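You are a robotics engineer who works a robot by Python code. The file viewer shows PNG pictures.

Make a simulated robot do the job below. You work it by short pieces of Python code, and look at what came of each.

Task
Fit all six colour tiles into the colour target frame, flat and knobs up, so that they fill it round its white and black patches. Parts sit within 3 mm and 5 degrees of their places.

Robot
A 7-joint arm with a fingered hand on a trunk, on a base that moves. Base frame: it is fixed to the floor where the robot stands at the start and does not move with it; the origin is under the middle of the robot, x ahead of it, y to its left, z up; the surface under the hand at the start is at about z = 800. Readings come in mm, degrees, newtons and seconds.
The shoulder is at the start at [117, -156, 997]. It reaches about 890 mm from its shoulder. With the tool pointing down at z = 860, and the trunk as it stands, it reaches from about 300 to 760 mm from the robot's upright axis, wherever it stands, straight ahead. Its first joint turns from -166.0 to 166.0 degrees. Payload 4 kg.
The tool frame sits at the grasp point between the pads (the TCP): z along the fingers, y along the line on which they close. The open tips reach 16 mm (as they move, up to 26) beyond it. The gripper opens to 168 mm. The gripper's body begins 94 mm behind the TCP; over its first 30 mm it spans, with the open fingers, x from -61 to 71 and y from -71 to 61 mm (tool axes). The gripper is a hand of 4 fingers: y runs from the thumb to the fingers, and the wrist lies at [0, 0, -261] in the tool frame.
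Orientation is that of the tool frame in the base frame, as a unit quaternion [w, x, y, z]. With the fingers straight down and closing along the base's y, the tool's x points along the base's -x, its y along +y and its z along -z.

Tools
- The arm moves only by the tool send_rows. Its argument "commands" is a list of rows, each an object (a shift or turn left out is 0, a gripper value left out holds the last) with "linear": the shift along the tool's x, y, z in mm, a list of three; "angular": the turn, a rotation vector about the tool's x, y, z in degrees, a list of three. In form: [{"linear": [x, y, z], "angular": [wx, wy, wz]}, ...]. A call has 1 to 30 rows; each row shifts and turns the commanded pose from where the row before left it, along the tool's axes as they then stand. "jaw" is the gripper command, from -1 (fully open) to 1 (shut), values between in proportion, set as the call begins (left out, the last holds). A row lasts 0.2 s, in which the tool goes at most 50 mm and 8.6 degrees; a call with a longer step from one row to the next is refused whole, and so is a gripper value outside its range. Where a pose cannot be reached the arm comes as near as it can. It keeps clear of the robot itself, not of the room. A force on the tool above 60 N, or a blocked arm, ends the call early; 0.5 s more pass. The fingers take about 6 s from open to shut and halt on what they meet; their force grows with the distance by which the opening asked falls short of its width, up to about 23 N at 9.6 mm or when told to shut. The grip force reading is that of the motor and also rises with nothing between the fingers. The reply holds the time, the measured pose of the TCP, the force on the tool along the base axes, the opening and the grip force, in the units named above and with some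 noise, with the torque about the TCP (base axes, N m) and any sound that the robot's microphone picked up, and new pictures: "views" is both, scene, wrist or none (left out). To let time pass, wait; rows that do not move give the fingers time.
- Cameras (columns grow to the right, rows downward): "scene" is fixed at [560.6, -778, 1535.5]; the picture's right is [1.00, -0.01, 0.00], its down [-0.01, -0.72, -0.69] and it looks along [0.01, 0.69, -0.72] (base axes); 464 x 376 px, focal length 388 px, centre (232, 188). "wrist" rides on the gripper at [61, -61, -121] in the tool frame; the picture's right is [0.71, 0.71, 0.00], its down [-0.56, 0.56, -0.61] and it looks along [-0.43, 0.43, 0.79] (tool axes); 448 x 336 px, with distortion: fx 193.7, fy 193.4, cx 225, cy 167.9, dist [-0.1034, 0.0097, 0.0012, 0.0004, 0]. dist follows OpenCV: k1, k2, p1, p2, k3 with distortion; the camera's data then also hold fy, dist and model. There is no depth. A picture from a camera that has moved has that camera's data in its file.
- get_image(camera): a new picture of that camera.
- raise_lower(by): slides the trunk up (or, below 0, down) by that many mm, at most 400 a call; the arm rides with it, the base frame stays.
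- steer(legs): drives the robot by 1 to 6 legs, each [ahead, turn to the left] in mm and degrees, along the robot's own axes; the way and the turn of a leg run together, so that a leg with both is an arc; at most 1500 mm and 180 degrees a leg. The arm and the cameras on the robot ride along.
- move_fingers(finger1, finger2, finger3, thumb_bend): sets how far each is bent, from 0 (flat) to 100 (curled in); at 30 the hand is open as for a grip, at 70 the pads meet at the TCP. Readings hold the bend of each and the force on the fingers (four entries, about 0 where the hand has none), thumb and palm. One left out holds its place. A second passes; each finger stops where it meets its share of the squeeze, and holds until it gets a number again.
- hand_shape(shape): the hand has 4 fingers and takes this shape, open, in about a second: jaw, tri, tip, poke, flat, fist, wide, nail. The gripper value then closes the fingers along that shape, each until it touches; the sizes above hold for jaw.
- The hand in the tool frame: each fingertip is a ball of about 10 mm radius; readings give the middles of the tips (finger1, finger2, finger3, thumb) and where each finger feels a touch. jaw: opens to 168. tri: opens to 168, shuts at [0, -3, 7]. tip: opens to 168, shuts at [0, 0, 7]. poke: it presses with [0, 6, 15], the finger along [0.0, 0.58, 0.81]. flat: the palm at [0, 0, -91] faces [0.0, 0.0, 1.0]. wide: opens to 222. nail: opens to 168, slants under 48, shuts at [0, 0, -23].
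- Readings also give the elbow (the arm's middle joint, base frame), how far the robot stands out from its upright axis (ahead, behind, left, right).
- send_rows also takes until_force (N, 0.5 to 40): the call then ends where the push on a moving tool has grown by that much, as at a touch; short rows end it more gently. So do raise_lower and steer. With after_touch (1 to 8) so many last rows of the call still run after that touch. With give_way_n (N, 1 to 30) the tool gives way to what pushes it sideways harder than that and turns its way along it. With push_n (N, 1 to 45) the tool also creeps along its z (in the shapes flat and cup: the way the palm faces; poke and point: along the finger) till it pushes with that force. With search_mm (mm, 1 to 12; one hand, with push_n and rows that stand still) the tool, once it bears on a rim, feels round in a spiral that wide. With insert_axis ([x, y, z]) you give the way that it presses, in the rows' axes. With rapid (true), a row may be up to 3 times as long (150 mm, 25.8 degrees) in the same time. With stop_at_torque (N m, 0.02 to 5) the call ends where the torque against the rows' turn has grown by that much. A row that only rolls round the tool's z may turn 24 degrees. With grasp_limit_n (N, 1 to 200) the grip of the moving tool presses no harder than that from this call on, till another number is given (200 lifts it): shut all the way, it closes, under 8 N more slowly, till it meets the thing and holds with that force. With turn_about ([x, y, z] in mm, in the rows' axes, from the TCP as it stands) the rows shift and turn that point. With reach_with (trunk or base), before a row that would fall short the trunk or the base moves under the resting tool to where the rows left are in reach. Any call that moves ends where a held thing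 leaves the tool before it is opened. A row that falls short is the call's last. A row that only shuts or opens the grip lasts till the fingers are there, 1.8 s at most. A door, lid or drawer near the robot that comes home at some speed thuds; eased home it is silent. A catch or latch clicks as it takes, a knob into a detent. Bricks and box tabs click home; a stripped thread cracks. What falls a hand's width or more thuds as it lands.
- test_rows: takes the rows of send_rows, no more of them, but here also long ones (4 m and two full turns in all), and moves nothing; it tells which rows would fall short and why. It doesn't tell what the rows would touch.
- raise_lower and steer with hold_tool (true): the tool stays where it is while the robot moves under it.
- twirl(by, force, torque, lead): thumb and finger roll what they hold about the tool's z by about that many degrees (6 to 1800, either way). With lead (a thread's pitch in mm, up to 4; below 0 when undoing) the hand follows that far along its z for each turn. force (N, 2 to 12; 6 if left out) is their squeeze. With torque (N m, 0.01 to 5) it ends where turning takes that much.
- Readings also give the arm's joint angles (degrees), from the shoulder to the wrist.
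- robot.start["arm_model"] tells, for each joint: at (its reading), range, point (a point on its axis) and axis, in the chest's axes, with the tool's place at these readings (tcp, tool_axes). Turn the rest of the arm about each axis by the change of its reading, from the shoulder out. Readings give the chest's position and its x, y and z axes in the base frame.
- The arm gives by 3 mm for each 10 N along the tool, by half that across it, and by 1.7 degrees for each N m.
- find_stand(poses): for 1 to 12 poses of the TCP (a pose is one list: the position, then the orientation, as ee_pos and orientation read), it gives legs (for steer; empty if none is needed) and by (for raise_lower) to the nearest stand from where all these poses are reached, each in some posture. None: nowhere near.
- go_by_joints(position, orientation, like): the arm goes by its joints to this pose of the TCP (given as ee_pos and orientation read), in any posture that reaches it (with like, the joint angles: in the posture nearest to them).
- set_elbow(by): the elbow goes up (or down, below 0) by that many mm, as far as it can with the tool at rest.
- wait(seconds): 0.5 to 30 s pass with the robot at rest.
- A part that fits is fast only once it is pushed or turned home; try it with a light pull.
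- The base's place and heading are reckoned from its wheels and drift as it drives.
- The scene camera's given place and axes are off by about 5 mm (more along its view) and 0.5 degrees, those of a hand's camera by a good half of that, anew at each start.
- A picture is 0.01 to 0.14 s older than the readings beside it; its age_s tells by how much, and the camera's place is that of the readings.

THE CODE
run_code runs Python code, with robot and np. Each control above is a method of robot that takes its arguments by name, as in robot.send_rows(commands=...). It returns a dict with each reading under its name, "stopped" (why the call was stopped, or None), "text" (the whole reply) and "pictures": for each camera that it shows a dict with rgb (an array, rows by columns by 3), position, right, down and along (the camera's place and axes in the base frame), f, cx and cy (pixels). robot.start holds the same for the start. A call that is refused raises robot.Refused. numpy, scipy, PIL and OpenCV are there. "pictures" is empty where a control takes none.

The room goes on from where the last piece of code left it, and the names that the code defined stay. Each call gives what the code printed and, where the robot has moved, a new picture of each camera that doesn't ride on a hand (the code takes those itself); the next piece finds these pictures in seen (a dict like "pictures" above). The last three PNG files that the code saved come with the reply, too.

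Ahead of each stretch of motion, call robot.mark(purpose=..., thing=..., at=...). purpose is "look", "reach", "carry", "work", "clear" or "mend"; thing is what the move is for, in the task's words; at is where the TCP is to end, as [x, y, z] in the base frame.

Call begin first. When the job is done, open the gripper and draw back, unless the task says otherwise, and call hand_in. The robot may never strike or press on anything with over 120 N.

Request:
begin()

```text
The code runs in /workdir/runs/start0.
t: 0.0
ee_pos: [372.2, -251.7, 1121.5]
orientation: [0.0, 0.001, 1.0, 0.0]
ft_force: [-0.1, 0.4, 0.3]
torque: [-0.01, 0.02, -0.01]
finger_gap: 167.8
grip_force: 0.0
shape: jaw
bend: [30.0, 30.0, 30.0, 30.0]
finger forces: [0.1, 0.0, 0.0, 0.0, 0.1, 0.0]
fingertips: [[92.9, 0.6, 6.6], [-0.3, 93.2, 7.3], [-93.6, -0.2, 6.8], [0.2, -93.3, 7.1]]
joint angles: [70.0, -49.2, -10.7, 99.5, -0.6, 91.2, -110.2]
elbow: [103.3, -150.3, 1339.6]
trunk travel left (down, up): [-561.0, 29.0]
robot x, y, heading: [3.4, 0.8, 0.1]
stands out: [477.0, 255.0, 267.0, 357.0]
chest position: [0.7, -0.9, 1075.5]
chest axes: [[1.0, 0.0, 0.0], [0.0, 1.0, 0.0], [0.0, 0.0, 1.0]]
at 0 s; pictures: scene
```

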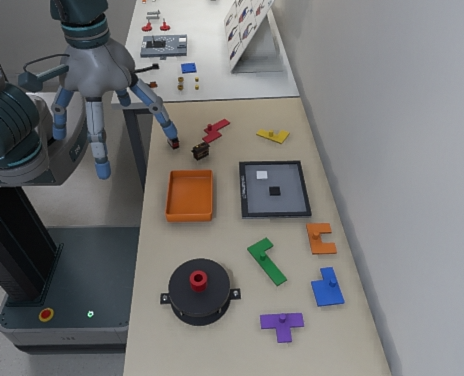

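```python
from PIL import Image
import cv2
s=robot.start
print(s.keys())
print(s['text'])
print(s.get('arm_model'))
p=s['pictures']
for k in p: print(k,{a:b for a,b in p[k].items() if a!='rgb'})
r=robot.get_image(camera='scene')
im=r['pictures']['scene']['rgb']
Image.fromarray(im).crop((140,90,380,360)).resize((1200,1350),Image.BICUBIC).save('a.png')
r=robot.get_image(camera='wrist')
print(r['text'])
w=r['pictures']['wrist']
print({a:b for a,b in w.items() if a!='rgb'})
Image.fromarray(w['rgb']).resize((1344,1008),Image.BICUBIC).save('b.png')
```

```text
dict_keys(['stopped', 'text', 't', 'ee_pos', 'orientation', 'ft_force', 'torque', 'finger_gap', 'grip_force', 'shape', 'bend', 'finger forces', 'fingertips', 'joint angles', 'elbow', 'trunk travel left (down, up)', 'robot x, y, heading', 'stands out', 'chest position', 'chest axes', 'pictures', 'arm_model'])
t: 0.0
ee_pos: [372.2, -251.7, 1121.5]
orientation: [0.0, 0.001, 1.0, 0.0]
ft_force: [-0.1, 0.4, 0.3]
torque: [-0.01, 0.02, -0.01]
finger_gap: 167.8
grip_force: 0.0
shape: jaw
bend: [30.0, 30.0, 30.0, 30.0]
finger forces: [0.1, 0.0, 0.0, 0.0, 0.1, 0.0]
fingertips: [[92.9, 0.6, 6.6], [-0.3, 93.2, 7.3], [-93.6, -0.2, 6.8], [0.2, -93.3, 7.1]]
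joint angles: [70.0, -49.2, -10.7, 99.5, -0.6, 91.2, -110.2]
elbow: [103.3, -150.3, 1339.6]
trunk travel left (down, up): [-561.0, 29.0]
robot x, y, heading: [3.4, 0.8, 0.1]
stands out: [477.0, 255.0, 267.0, 357.0]
chest position: [0.7, -0.9, 1075.5]
chest axes: [[1.0, 0.0, 0.0], [0.0, 1.0, 0.0], [0.0, 0.0, 1.0]]
{'at': [69.95, -49.16, -10.65, 99.48, -0.62, 91.17, -110.17], 'range': [[-164.0, 164.0], [-135.0, 135.0], [-84.0, 118.0], [2.0, 147.0], [-84.0, 84.0], [-115.0, 115.0], [-172.0, 172.0]], 'point': [[60.0, 0.0, -159.7], [116.9, -155.9, -79.7], [116.9, -155.9, 0.1], [104.6, -151.2, 264.5], [301.6, -226.0, 304.7], [371.9, -251.9, 306.3], [371.9, -251.9, 236.3]], 'axis': [[0.0, 0.0, -1.0], [0.0, 0.0, -1.0], [0.3551, 0.9348, -0.0001], [0.3551, 0.9348, -0.0001], [0.0191, -0.0073, -0.9998], [0.3449, 0.9386, -0.0003], [0.0, -0.0003, -1.0]], 'slides': [False, False, False, False, False, False, False], 'tcp': [371.9, -251.9, 45.5], 'tool_axes': [[-1.0, 0.0, 0.0], [0.0, 1.0, -0.0003], [0.0, -0.0003, -1.0]]}
scene {'position': array([ 560.6, -778. , 1535.5]), 'right': array([ 1.    , -0.0096,  0.    ]), 'down': array([-0.007 , -0.7226, -0.6912]), 'along': array([ 0.0067,  0.6912, -0.7227]), 'f': 387.9, 'cx': 232.0, 'cy': 188.0, 'age_s': 0.106}
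wrist {'position': array([ 309.7, -313.7, 1242.9]), 'right': array([-0.7077,  0.7065, -0.0008]), 'down': array([0.5572, 0.5589, 0.6141]), 'along': array([ 0.4343,  0.4342, -0.7892]), 'f': 193.7, 'cx': 225.0, 'cy': 167.9, 'fy': 193.4, 'dist': array([-0.1034,  0.0097,  0.0012,  0.0004,  0.    ]), 'model': 'radial', 'age_s': 0.111}
taken
{'position': array([ 309.7, -313.7, 1242.9]), 'right': array([-0.7077,  0.7065, -0.0008]), 'down': array([0.5572, 0.5589, 0.6141]), 'along': array([ 0.4343,  0.4342, -0.7892]), 'f': 193.7, 'cx': 225.0, 'cy': 167.9, 'fy': 193.4, 'dist': array([-0.1034,  0.0097,  0.0012,  0.0004,  0.    ]), 'model': 'radial', 'age_s': 0.111}
at 0 s; pictures: a.png, b.png
```

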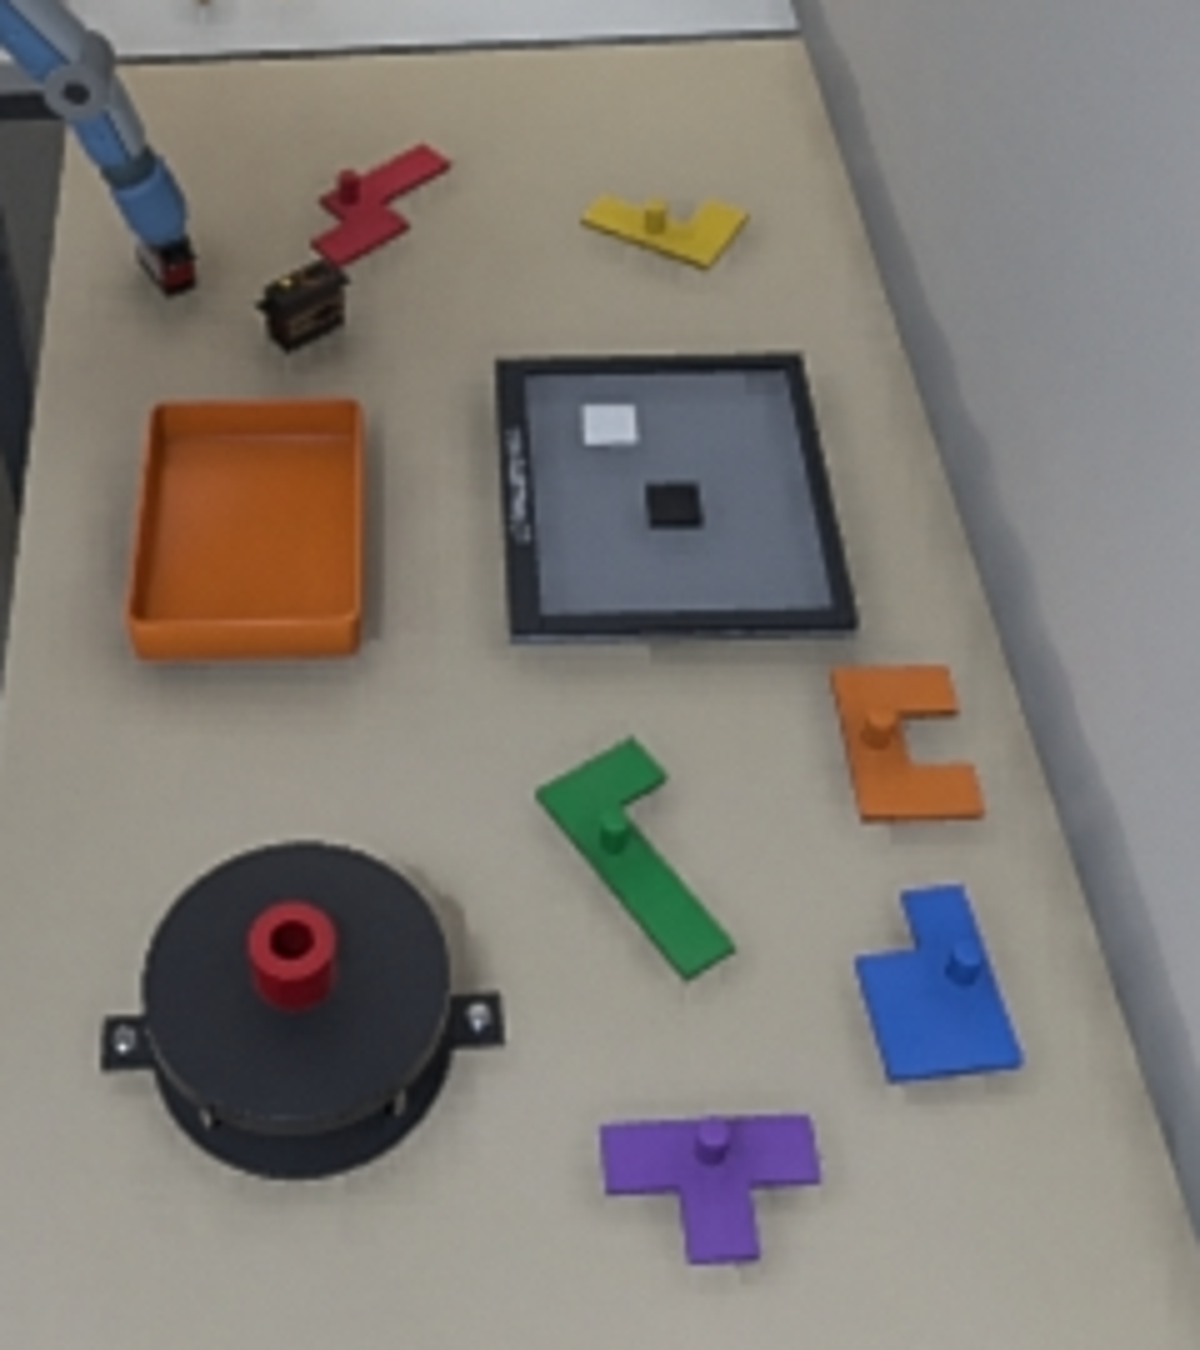

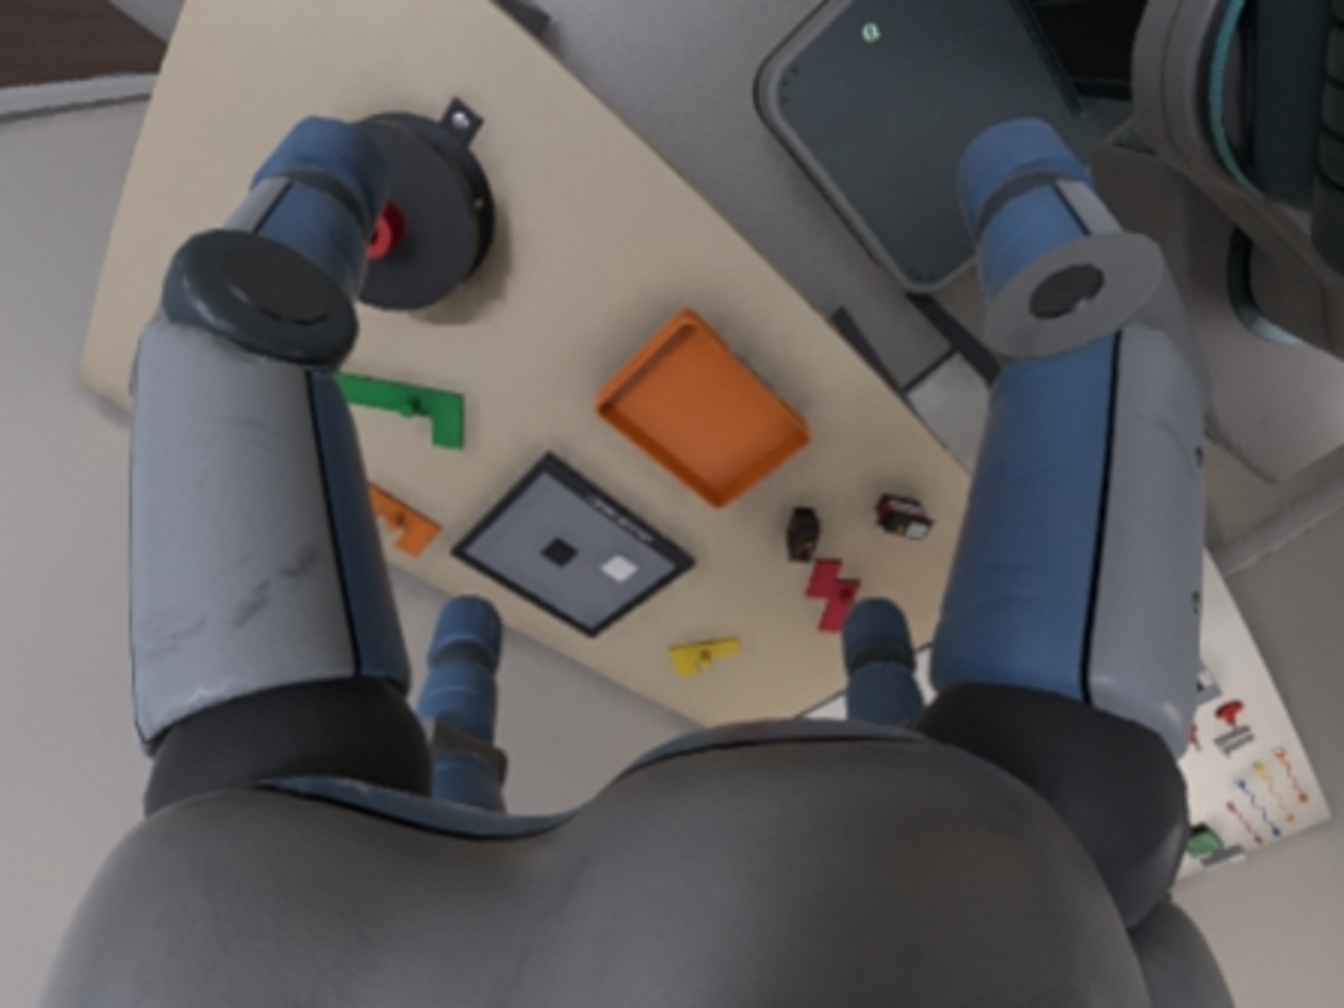

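```python
def grab(cam,n=8):
    acc=[];P=[]
    for i in range(n):
        p=robot.get_image(camera=cam)['pictures'][cam]
        acc.append(p['rgb'].astype(np.float32));P.append(p)
    q=dict(P[-1]); q['rgb']=np.mean(acc,0)
    for k in ['position','right','down','along']:
        q[k]=np.mean([np.array(p[k],float) for p in P],0)
    return q
def camR(c):
    R=np.array([c['right'],c['down'],c['along']],float)
    U,_,Vt=np.linalg.svd(R); return U@Vt
def proj(c,X):
    X=np.asarray(X,float)
    Y=(X-np.array(c['position']))@camR(c).T
    x=Y[...,0]/Y[...,2];y=Y[...,1]/Y[...,2]
    if 'dist' in c:
        k1,k2,p1,p2,k3=c['dist'];r2=x*x+y*y
        rad=1+k1*r2+k2*r2**2+k3*r2**3
        x,y=x*rad+2*p1*x*y+p2*(r2+2*x*x),y*rad+p1*(r2+2*y*y)+2*p2*x*y
    return np.stack([c['f']*x+c['cx'],c.get('fy',c['f'])*y+c['cy']],-1)
def ray(c,uv):
    uv=np.asarray(uv,float).reshape(-1,2)
    if 'dist' in c:
        K=np.array([[c['f'],0,c['cx']],[0,c['fy'],c['cy']],[0,0,1]])
        xy=cv2.undistortPointsIter(uv.reshape(-1,1,2),K,np.array(c['dist']),None,None,(3,100,1e-9)).reshape(-1,2)
    else: xy=(uv-[c['cx'],c['cy']])/c['f']
    d=np.c_[xy,np.ones(len(xy))]@camR(c)
    return d
def back(c,uv,z):
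    d=ray(c,uv);o=np.array(c['position'])
    return o+d*((z-o[2])/d[:,2])[:,None]
def ortho(c,x0,x1,y0,y1,z,s=3,grid=None):
    xs=np.arange(x0,x1,1/s);ys=np.arange(y1,y0,-1/s)
    X,Y=np.meshgrid(xs,ys)
    uv=proj(c,np.stack([X,Y,np.full_like(X,z)],-1)).astype(np.float32)
    o=cv2.remap(c['rgb'].astype(np.float32),uv[...,0],uv[...,1],cv2.INTER_CUBIC)
    o=np.clip(o,0,255).astype(np.uint8).copy()
    if grid:
        for x in range(int(np.ceil(x0/grid)*grid),int(x1),grid):
            cv2.line(o,(int((x-x0)*s),0),(int((x-x0)*s),12),(255,255,255),1);cv2.putText(o,str(x),(int((x-x0)*s)+2,22),0,0.4,(255,255,255))
        for y in range(int(np.ceil(y0/grid)*grid),int(y1),grid):
            cv2.line(o,(0,int((y1-y)*s)),(12,int((y1-y)*s)),(255,255,255),1);cv2.putText(o,str(y),(14,int((y1-y)*s)+4),0,0.4,(255,255,255))
            for x in range(int(np.ceil(x0/grid)*grid),int(x1),grid):
                cv2.circle(o,(int((x-x0)*s),int((y1-y)*s)),1,(255,255,255),-1)
    return o
def save(a,n): Image.fromarray(np.clip(a,0,255).astype(np.uint8)).save(n)
S0=grab('scene',16);W0=grab('wrist',16)
save(ortho(S0,380,860,-450,270,805,2,50),'a.png')
save(ortho(W0,380,860,-450,270,805,2,50),'b.png')
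print(W0['position'],W0['along'])
```

```text
[ 309.7 -313.7 1242.9] [ 0.4343  0.4342 -0.7892]
at 0 s; pictures: a.png, b.png
```

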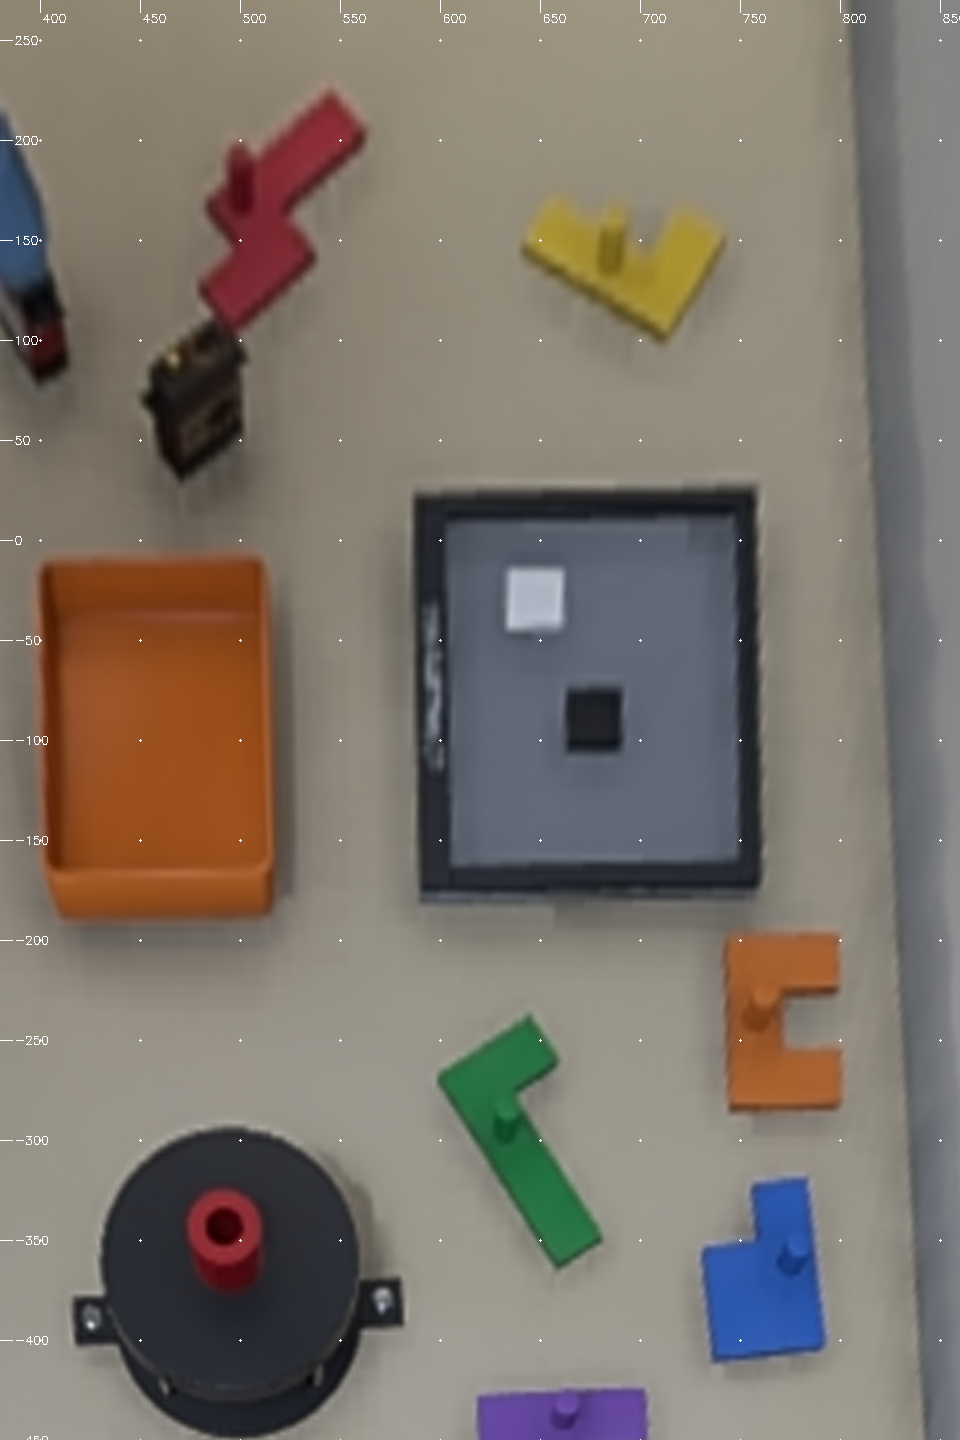

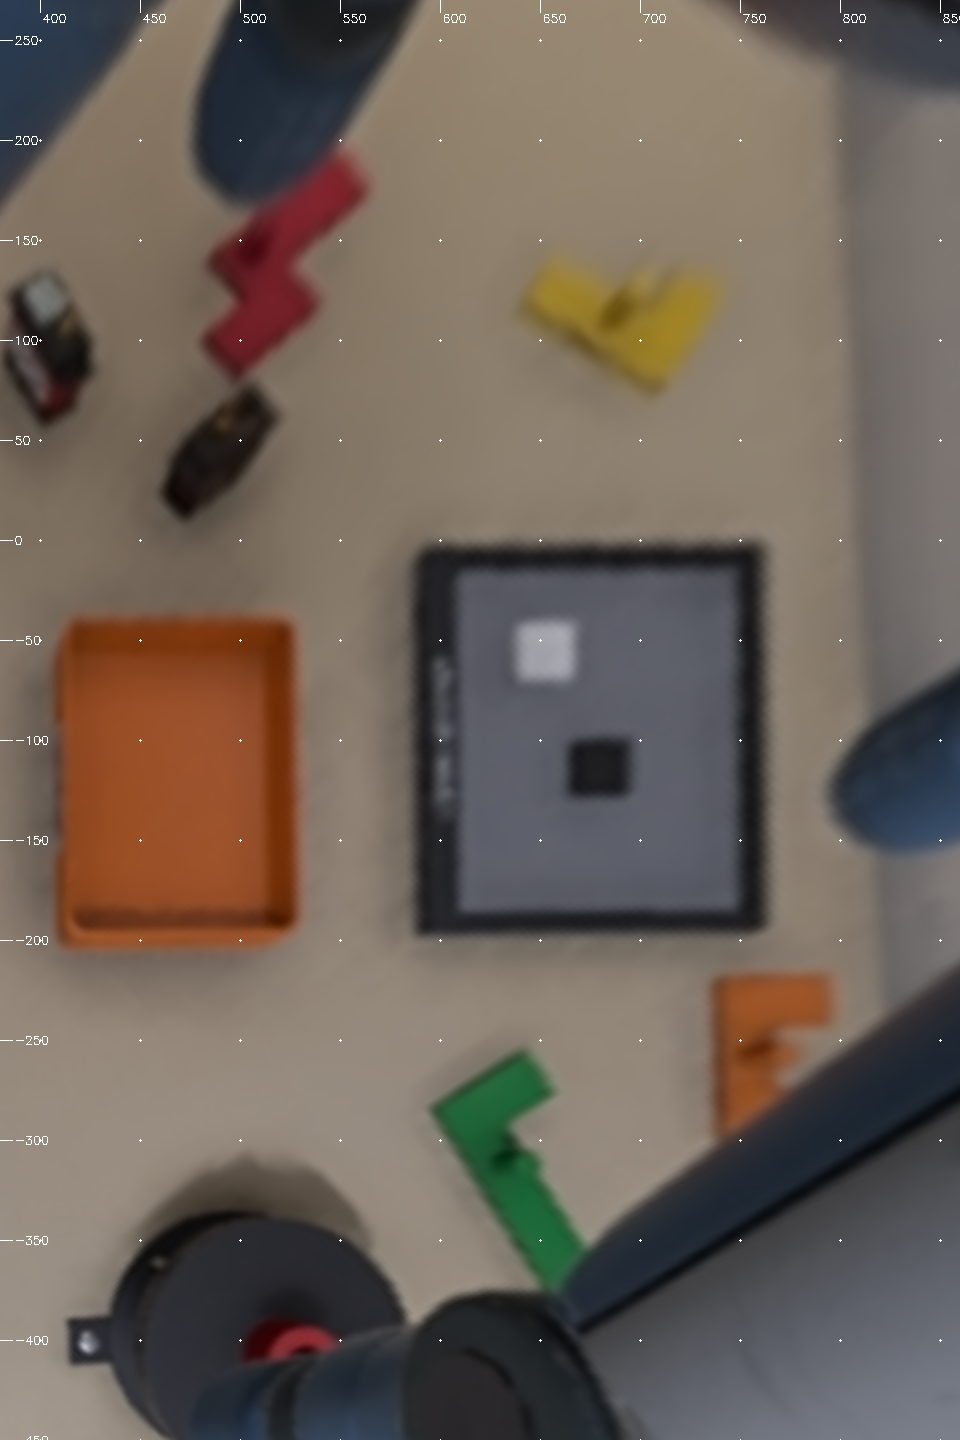

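```python
T={'red':[(0,0),(1,0),(2,0),(0,-1),(-1,-1)],
'yellow':[(0,0),(-1,0),(1,0),(1,1)],
'green':[(0,0),(-1,0),(1,0),(2,0),(-1,1)],
'orange':[(0,0),(0,-1),(0,1),(1,1),(1,-1)],
'blue':[(0,0),(0,1),(0,-1),(-1,0),(-1,-1)],
'purple':[(0,0),(-1,0),(1,0),(0,-1)]}
free={(i,j) for i in range(5) for j in range(6)}-{(1,4),(2,2)}
def rot(c,k):
    for _ in range(k): c=[(-b,a) for a,b in c]
    return c
sols=[]
def rec(fr,names,cur):
    if not names: sols.append(dict(cur));return
    n=names[0]
    for k in range(4):
        for (i,j) in fr:
            cs={(i+a,j+b) for a,b in rot(T[n],k)}
            if cs<=fr: rec(fr-cs,names[1:],cur+[(n,(i,j,k))])
rec(free,list(T),[])
for so in sols:
    print(so)
    g=[['.']*5 for _ in range(6)]
    for n,(i,j,k) in so.items():
        for a,b in rot(T[n],k): g[j+b][i+a]=n[0] if (a,b)!=(0,0) else n[0].upper()
    print('\n'.join(' '.join(r) for r in g[::-1]))
print(back(W0,np.array([[0,88],[160,70]])/3,0))
print(back(W0,np.array([[0,120],[150,95]])/3,80))
print(back(W0,np.array([[80,380],[700,722],[190,0],[495,0],[965,470]])/3,800))
Image.fromarray(S0['rgb'].astype(np.uint8)).resize((464*3,376*3),Image.BICUBIC).save('a.png')
Image.fromarray(W0['rgb'].astype(np.uint8)).crop((0,0,150,200)).resize((900,1200),Image.BICUBIC).save('b.png')
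```

```text
{'red': (0, 3, 1), 'yellow': (0, 1, 3), 'green': (3, 5, 2), 'orange': (4, 1, 2), 'blue': (3, 3, 3), 'purple': (2, 1, 0)}
r g g G g
r . b b g
R r b B b
y r . o o
Y p P p O
y y p o o
[[ 1206.15958472 -1374.24239536     0.        ]
 [  945.74129655 -1075.30755707     0.        ]]
[[ 1210.28085145 -1292.36251184    80.        ]
 [  957.8817309  -1026.36768494    80.        ]]
[[ 842.48407951 -566.75304191  800.        ]
 [ 801.29987219  227.48573533  800.        ]
 [ 482.88331505 -584.92420913  800.        ]
 [ 354.44241352 -425.77349579  800.        ]
 [ 330.12756007   95.06946643  800.        ]]
at 0 s; pictures: a.png, b.png
```

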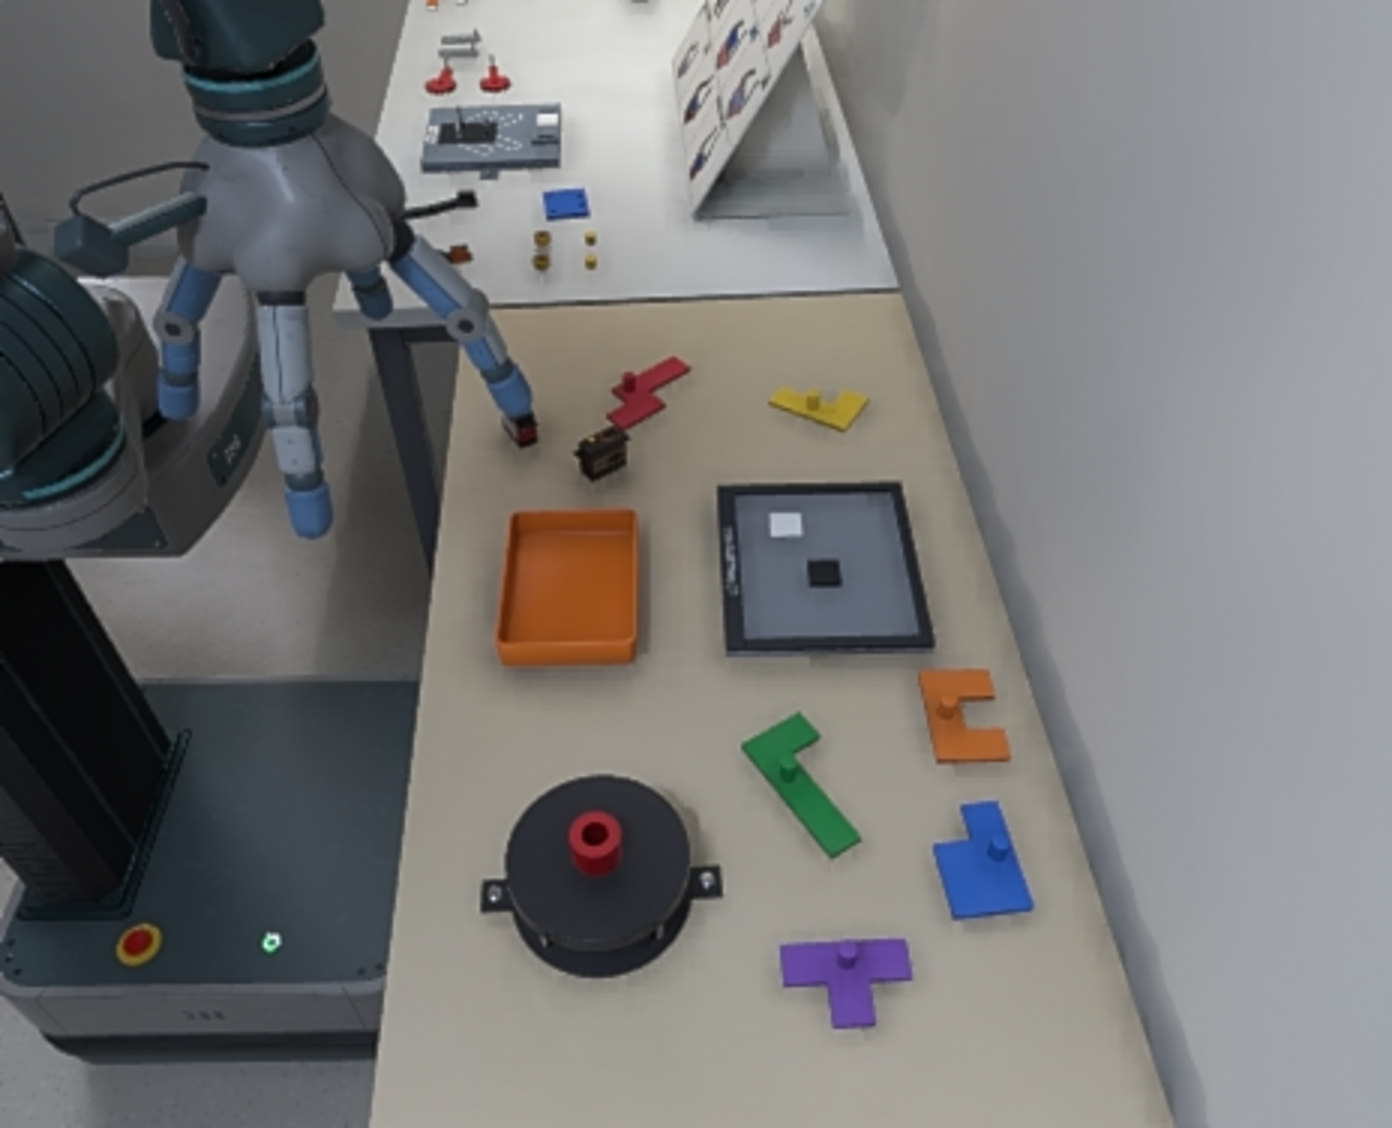

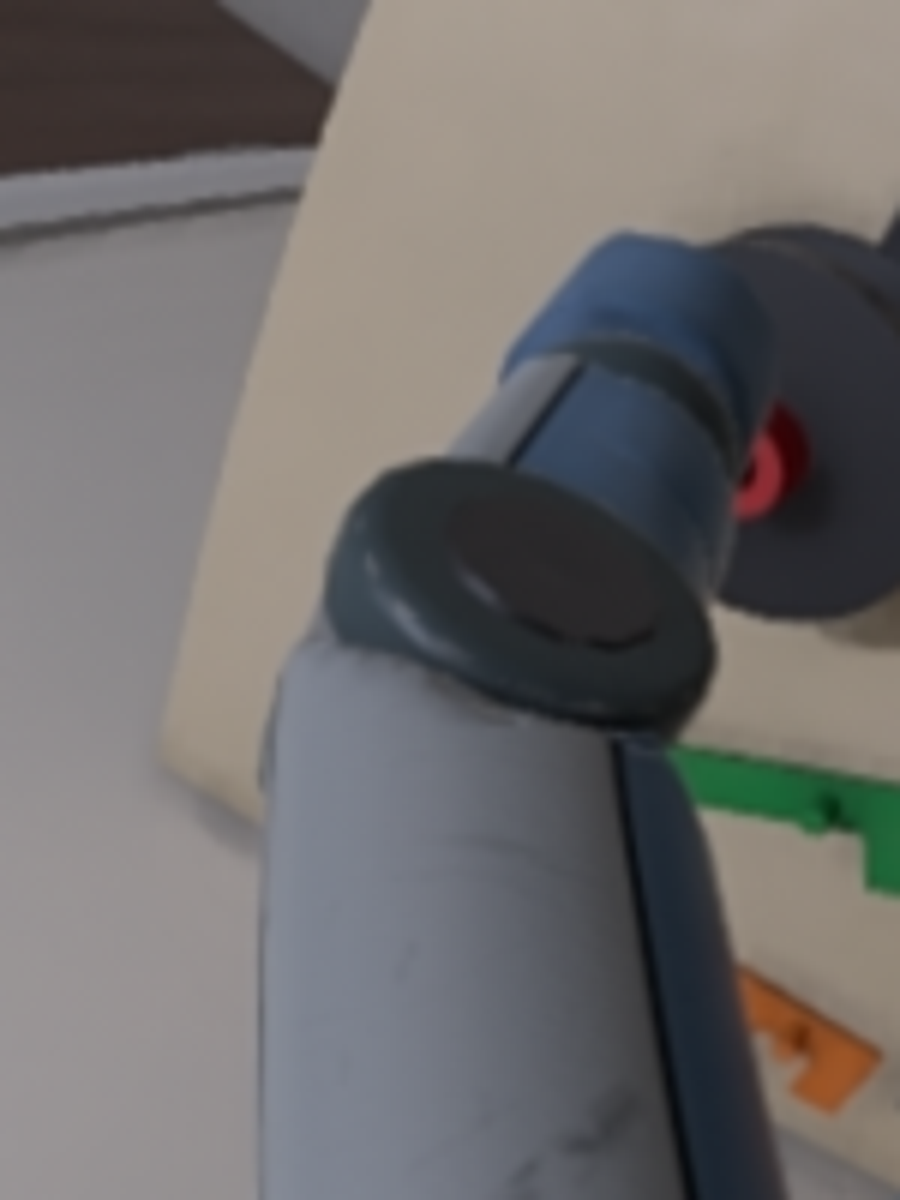

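```python
print(back(W0,np.array([[218,0],[275,45],[333,88]])/6-0.5,0))
print(back(W0,np.array([[0,178],[318,147],[0,235],[300,190]])/6-0.5,0))
# scene-cam check with finger tips
q=s['ee_pos']
for t in s['fingertips']:
    X=np.array([q[0]-t[0],q[1]+t[1],q[2]-t[2]]);print(X,proj(S0,X),proj(W0,X))
def overlay(c,pts,box,k,name,lines=None):
    im=np.array(Image.fromarray(np.clip(c['rgb'],0,255).astype(np.uint8)).crop(box).resize(((box[2]-box[0])*k,(box[3]-box[1])*k),Image.BICUBIC))
    f=lambda X:((proj(c,X)+0.5-np.array(box[:2]))*k-0.5)
    for X in pts:
        u=f(X);cv2.circle(im,(int(round(u[0])),int(round(u[1]))),2,(0,255,255),-1)
    for L in (lines or []):
        cv2.polylines(im,[np.round(f(np.array(L))*16).astype(np.int32)],False,(255,255,0),1,cv2.LINE_AA,4)
    save(im,name)
def ball(c,X,r):
    d=X-c['position'];d/=np.linalg.norm(d);a=np.cross(d,[0,0,1.]);a/=np.linalg.norm(a);b=np.cross(d,a)
    return [X+r*(np.cos(t)*a+np.sin(t)*b) for t in np.linspace(0,2*np.pi,30)]
tips=[np.array([q[0]-t[0],q[1]+t[1],q[2]-t[2]]) for t in s['fingertips']]
overlay(S0,tips,(30,90,200,200),7,'a.png',[ball(S0,t,10) for t in tips])
overlay(W0,tips,(0,0,448,336),3,'b.png',[ball(W0,t,10) for t in tips])
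```

```text
[[  896.60237216 -1218.38897729     0.        ]
 [  896.29205215 -1152.85075163     0.        ]
 [  893.66314348 -1086.40584397     0.        ]]
[[ 1207.41628369 -1377.51025821     0.        ]
 [  952.47391078 -1078.34465996     0.        ]
 [ 1266.13984873 -1364.71478769     0.        ]
 [ 1001.89925476 -1079.22635026     0.        ]]
[ 279.3 -251.1 1114.9] [ 65.27278929 136.72563414] [329.31780552  72.28400649]
[ 372.5 -158.5 1114.2] [129.07391558 105.71449102] [288.48639912 209.37248177]
[ 465.8 -251.9 1114.7] [173.92727612 136.4506292 ] [160.10136884 209.50958402]
[ 372.  -345.  1114.4] [107.85799652 174.78873171] [120.51339849  70.63295405]
at 0 s; pictures: a.png, b.png
```

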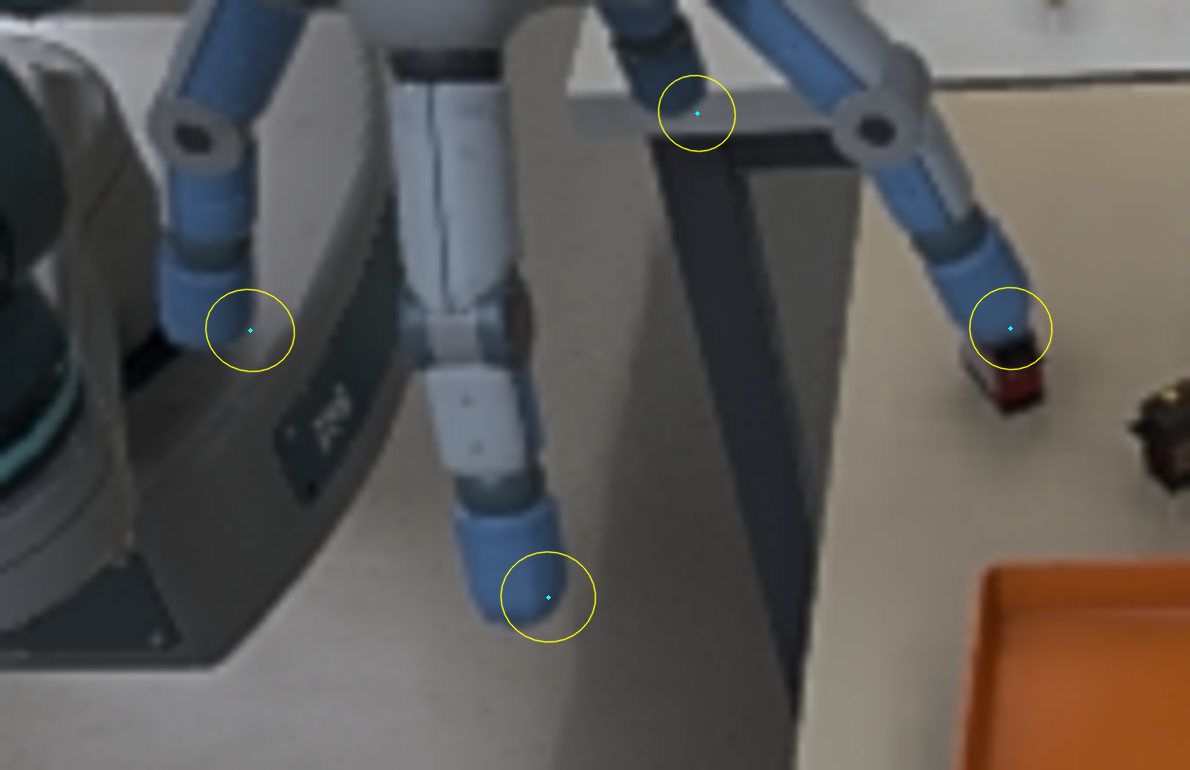

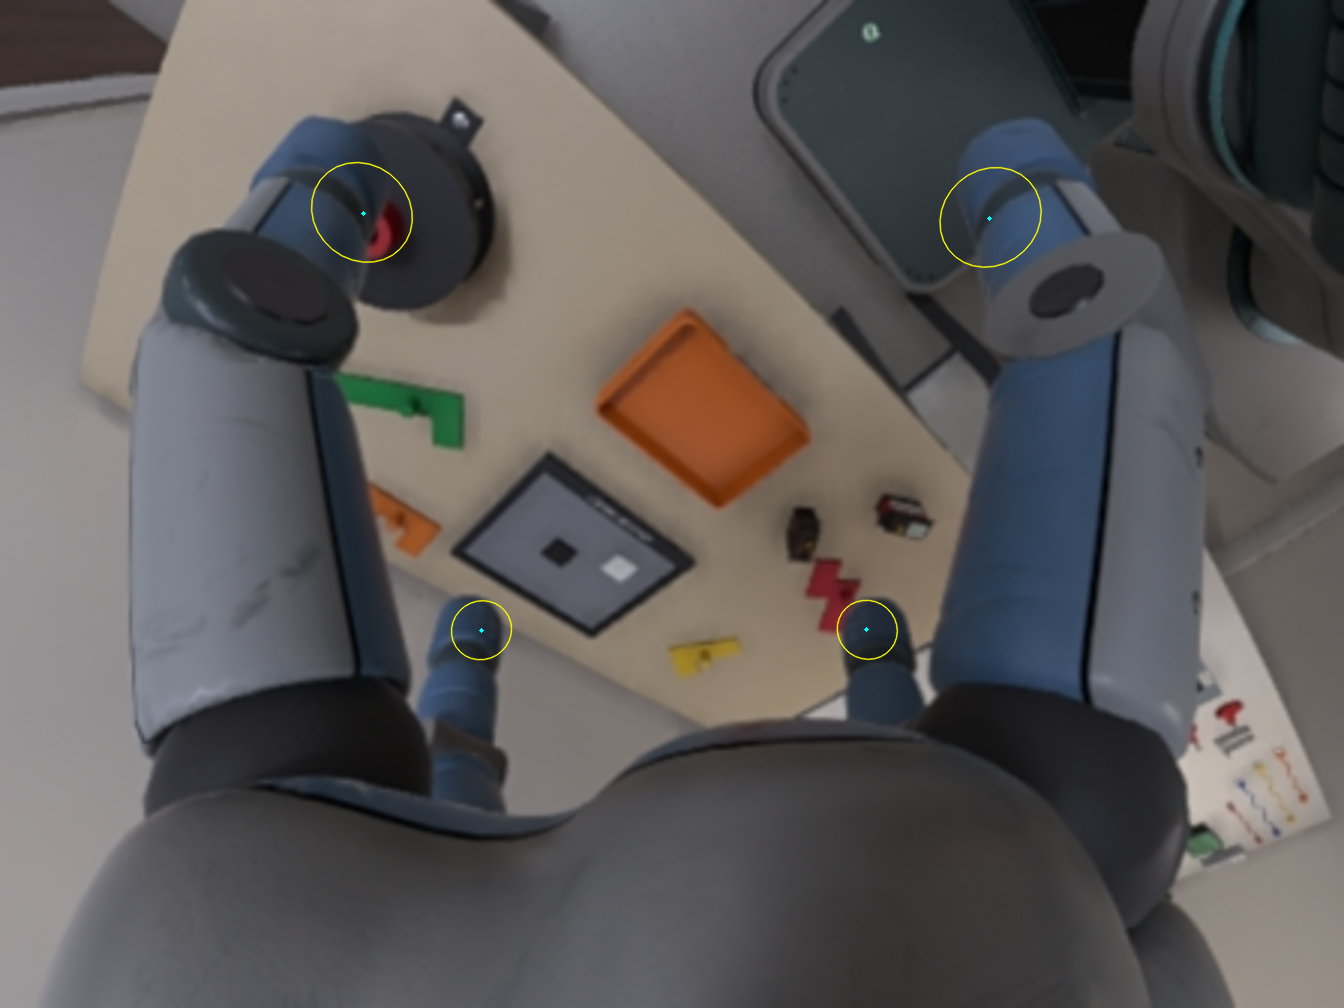

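```python
from scipy.spatial.transform import Rotation as Rot
R0=np.diag([-1.,1,-1])
def Rz(a): return Rot.from_euler('z',a,degrees=True).as_matrix()
def Ryaw(psi): return Rz(psi)@R0
def q_of(R):
    x,y,z,w=Rot.from_matrix(R).as_quat();return [w,x,y,z]
def R_of(q): return Rot.from_quat([q[1],q[2],q[3],q[0]]).as_matrix()
poses=[(500,145,825,-90),(685,115,825,0),(773,-375,825,0),(773,-375,900,0),(660,-455,825,0),(755,-255,825,35),(735,-145,825,-145),(620,-90,825,-42),(707,-30,825,-122),(632,-305,825,0)]
for sub in [poses,poses[2:3],poses[4:5],poses[5:6],poses[:2]+poses[6:]]:
    r=robot.find_stand(poses=[list(map(float,p[:3]))+list(map(float,q_of(Ryaw(p[3])))) for p in sub]);print(r['text'])
print('leg feet',back(W0,np.array([[833,318],[845,308],[540,35],[550,18],[910,297]])/3,0))
for z in [100,150,200,250]:
    print(z,'base wrist',back(W0,np.array([[760,85],[920,285],[840,205],[870,33]])/3,z)[:,:2].round().tolist(),'scene',back(S0,np.array([[271,941],[385,985],[400,682]])/3,z)[:,:2].round().tolist())
for z in [750,800,850,900]:
    print(z,'chest wrist',back(W0,np.array([[1095,160],[1205,420],[1280,480]])/3,z)[:,:2].round().tolist(),'scene',back(S0,np.array([[265,390],[245,470],[185,552]])/3,z)[:,:2].round().tolist())
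g=(np.clip(W0['rgb']/255,0,1)**0.6*255).astype(np.uint8)
Image.fromarray(g).crop((230,0,448,220)).resize((218*5,1100),Image.BICUBIC).save('a.png')
g=(np.clip(S0['rgb']/255,0,1)**0.6*255).astype(np.uint8)
Image.fromarray(g).crop((0,60,200,376)).resize((800,316*4),Image.BICUBIC).save('b.png')
```

```text
legs: [[0.0, -26.6], [167.7, 0.0], [0.0, 41.6]]
by: 0.0
legs: [[0.0, -45.0], [212.1, 0.0], [0.0, 60.0]]
by: 0.0
legs: [[0.0, -63.4], [167.7, 0.0], [0.0, 63.4]]
by: 0.0
legs: [[0.0, -26.6], [167.7, 0.0], [0.0, 26.6]]
by: 0.0
legs: [[0.0, -26.6], [167.7, 0.0], [0.0, 41.6]]
by: 0.0
leg feet [[ 380.26532722  248.10041275    0.        ]
 [ 347.51666141  248.02151741    0.        ]
 [ 424.20692217 -535.70130105    0.        ]
 [ 391.95074374 -539.72267036    0.        ]
 [ 228.46767492  326.65456409    0.        ]]
100 base wrist [[215.0, -211.0], [207.0, 268.0], [235.0, 37.0], [33.0, -147.0]] scene [[13.0, -80.0], [172.0, -140.0], [111.0, 345.0]]
150 base wrist [[219.0, -215.0], [211.0, 243.0], [238.0, 22.0], [45.0, -154.0]] scene [[33.0, -104.0], [186.0, -162.0], [126.0, 306.0]]
200 base wrist [[223.0, -220.0], [216.0, 217.0], [242.0, 6.0], [57.0, -161.0]] scene [[52.0, -128.0], [199.0, -184.0], [142.0, 267.0]]
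250 base wrist [[227.0, -224.0], [220.0, 192.0], [245.0, -9.0], [69.0, -169.0]] scene [[71.0, -152.0], [213.0, -207.0], [158.0, 228.0]]
750 chest wrist [[102.0, -53.0], [105.0, 273.0], [48.0, 437.0]] scene [[101.0, 240.0], [113.0, 109.0], [86.0, -6.0]]
800 chest wrist [[123.0, -79.0], [125.0, 213.0], [74.0, 361.0]] scene [[130.0, 175.0], [141.0, 53.0], [116.0, -56.0]]
850 chest wrist [[144.0, -106.0], [146.0, 154.0], [101.0, 285.0]] scene [[159.0, 111.0], [170.0, -4.0], [146.0, -105.0]]
900 chest wrist [[165.0, -132.0], [167.0, 94.0], [127.0, 208.0]] scene [[188.0, 46.0], [198.0, -60.0], [177.0, -154.0]]
at 0 s; pictures: scene, a.png, b.png
```

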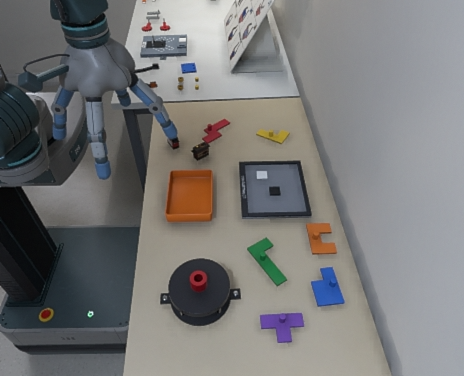

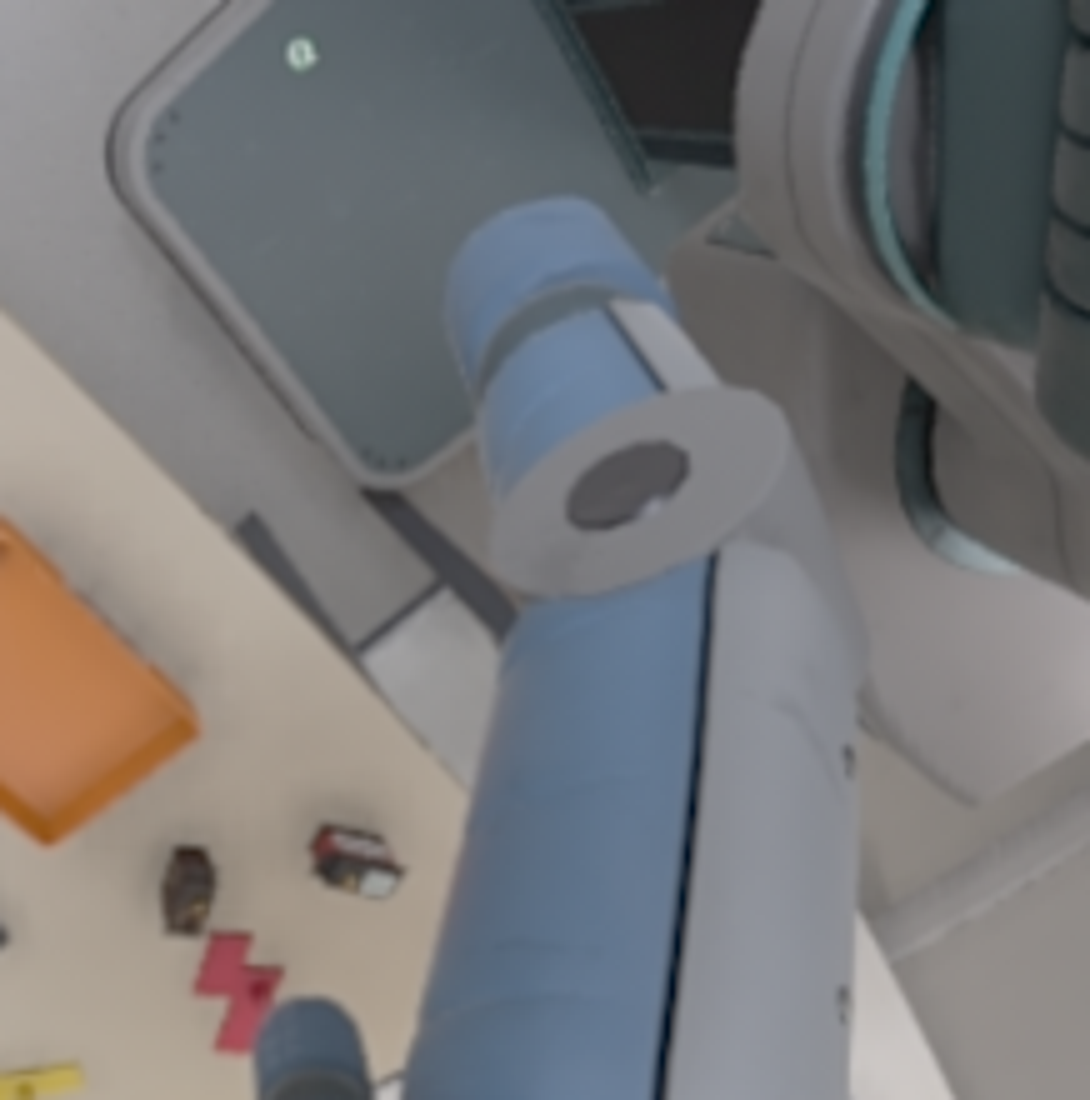

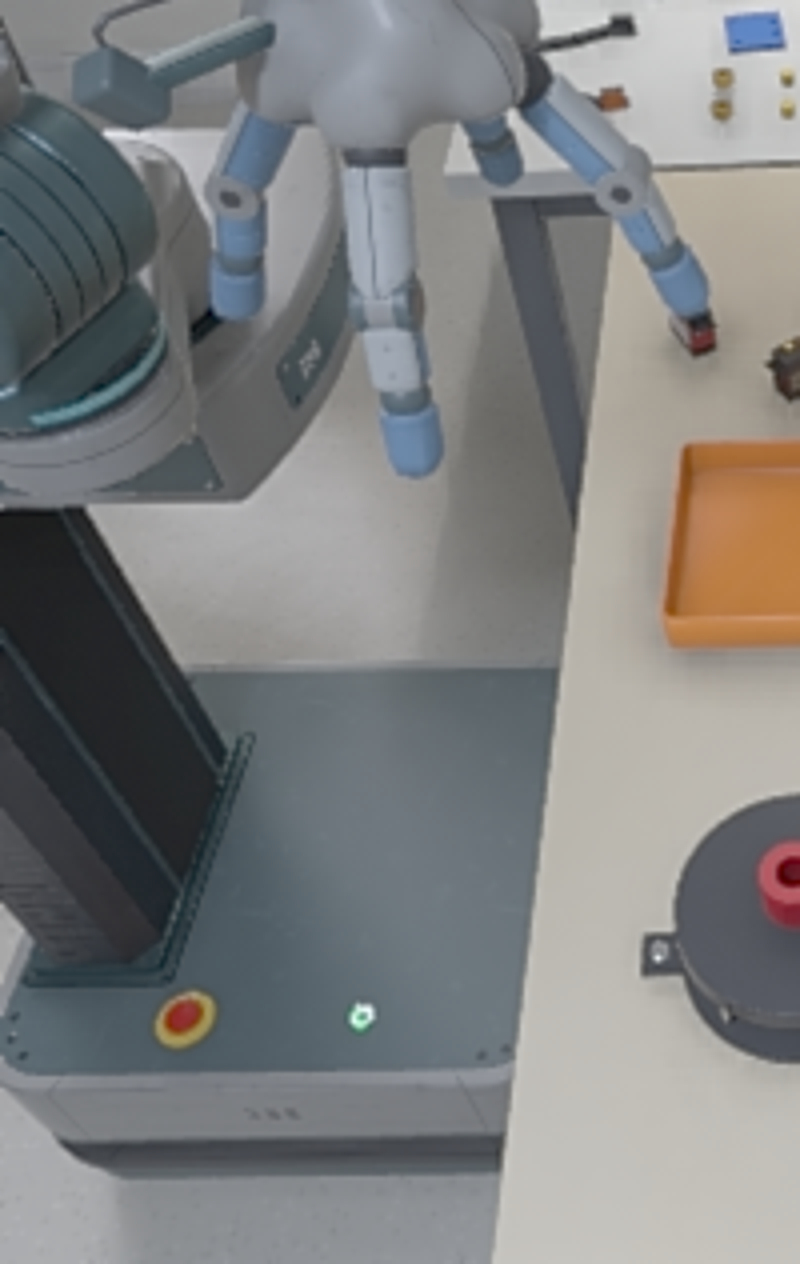

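```python
robot.mark(purpose='reach',thing='purple tile',at=[660,-455,825])
r=robot.steer(legs=[[145,-25]])
print(r['text'])
S1=grab('scene',12);W1=grab('wrist',12)
print(W1['position'])
print(robot.get_image(camera='wrist').keys())
Image.fromarray(W1['rgb'].astype(np.uint8)).resize((1344,1008),Image.BICUBIC).save('b.png')
```

```text
t: 2.0
ee_pos: [372.6, -415.1, 1122.4]
orientation: [0.001, 0.216, 0.976, 0.0]
ft_force: [0.1, 0.1, 0.1]
torque: [-0.03, 0.03, 0.0]
finger_gap: 167.8
grip_force: 0.1
shape: jaw
bend: [30.0, 30.0, 30.0, 30.0]
finger forces: [0.0, 0.0, 0.0, 0.1, 0.0, 0.1]
fingertips: [[92.9, 0.6, 6.6], [-0.3, 93.2, 7.3], [-93.6, -0.2, 6.8], [0.2, -93.3, 7.1]]
joint angles: [69.9, -49.1, -10.6, 99.5, -0.7, 91.2, -110.2]
elbow: [174.6, -211.9, 1339.9]
trunk travel left (down, up): [-561.0, 29.0]
robot x, y, heading: [140.5, -31.3, -24.6]
stands out: [477.0, 255.0, 267.0, 357.0]
chest position: [140.5, -29.7, 1076.3]
chest axes: [[0.9081, -0.4188, 0.0001], [0.4188, 0.9081, 0.0], [-0.0001, 0.0, 1.0]]
[ 293.1 -446.1 1242.9]
dict_keys(['stopped', 'text', 'taken', 'pictures'])
at 2 s; pictures: scene, b.png
```

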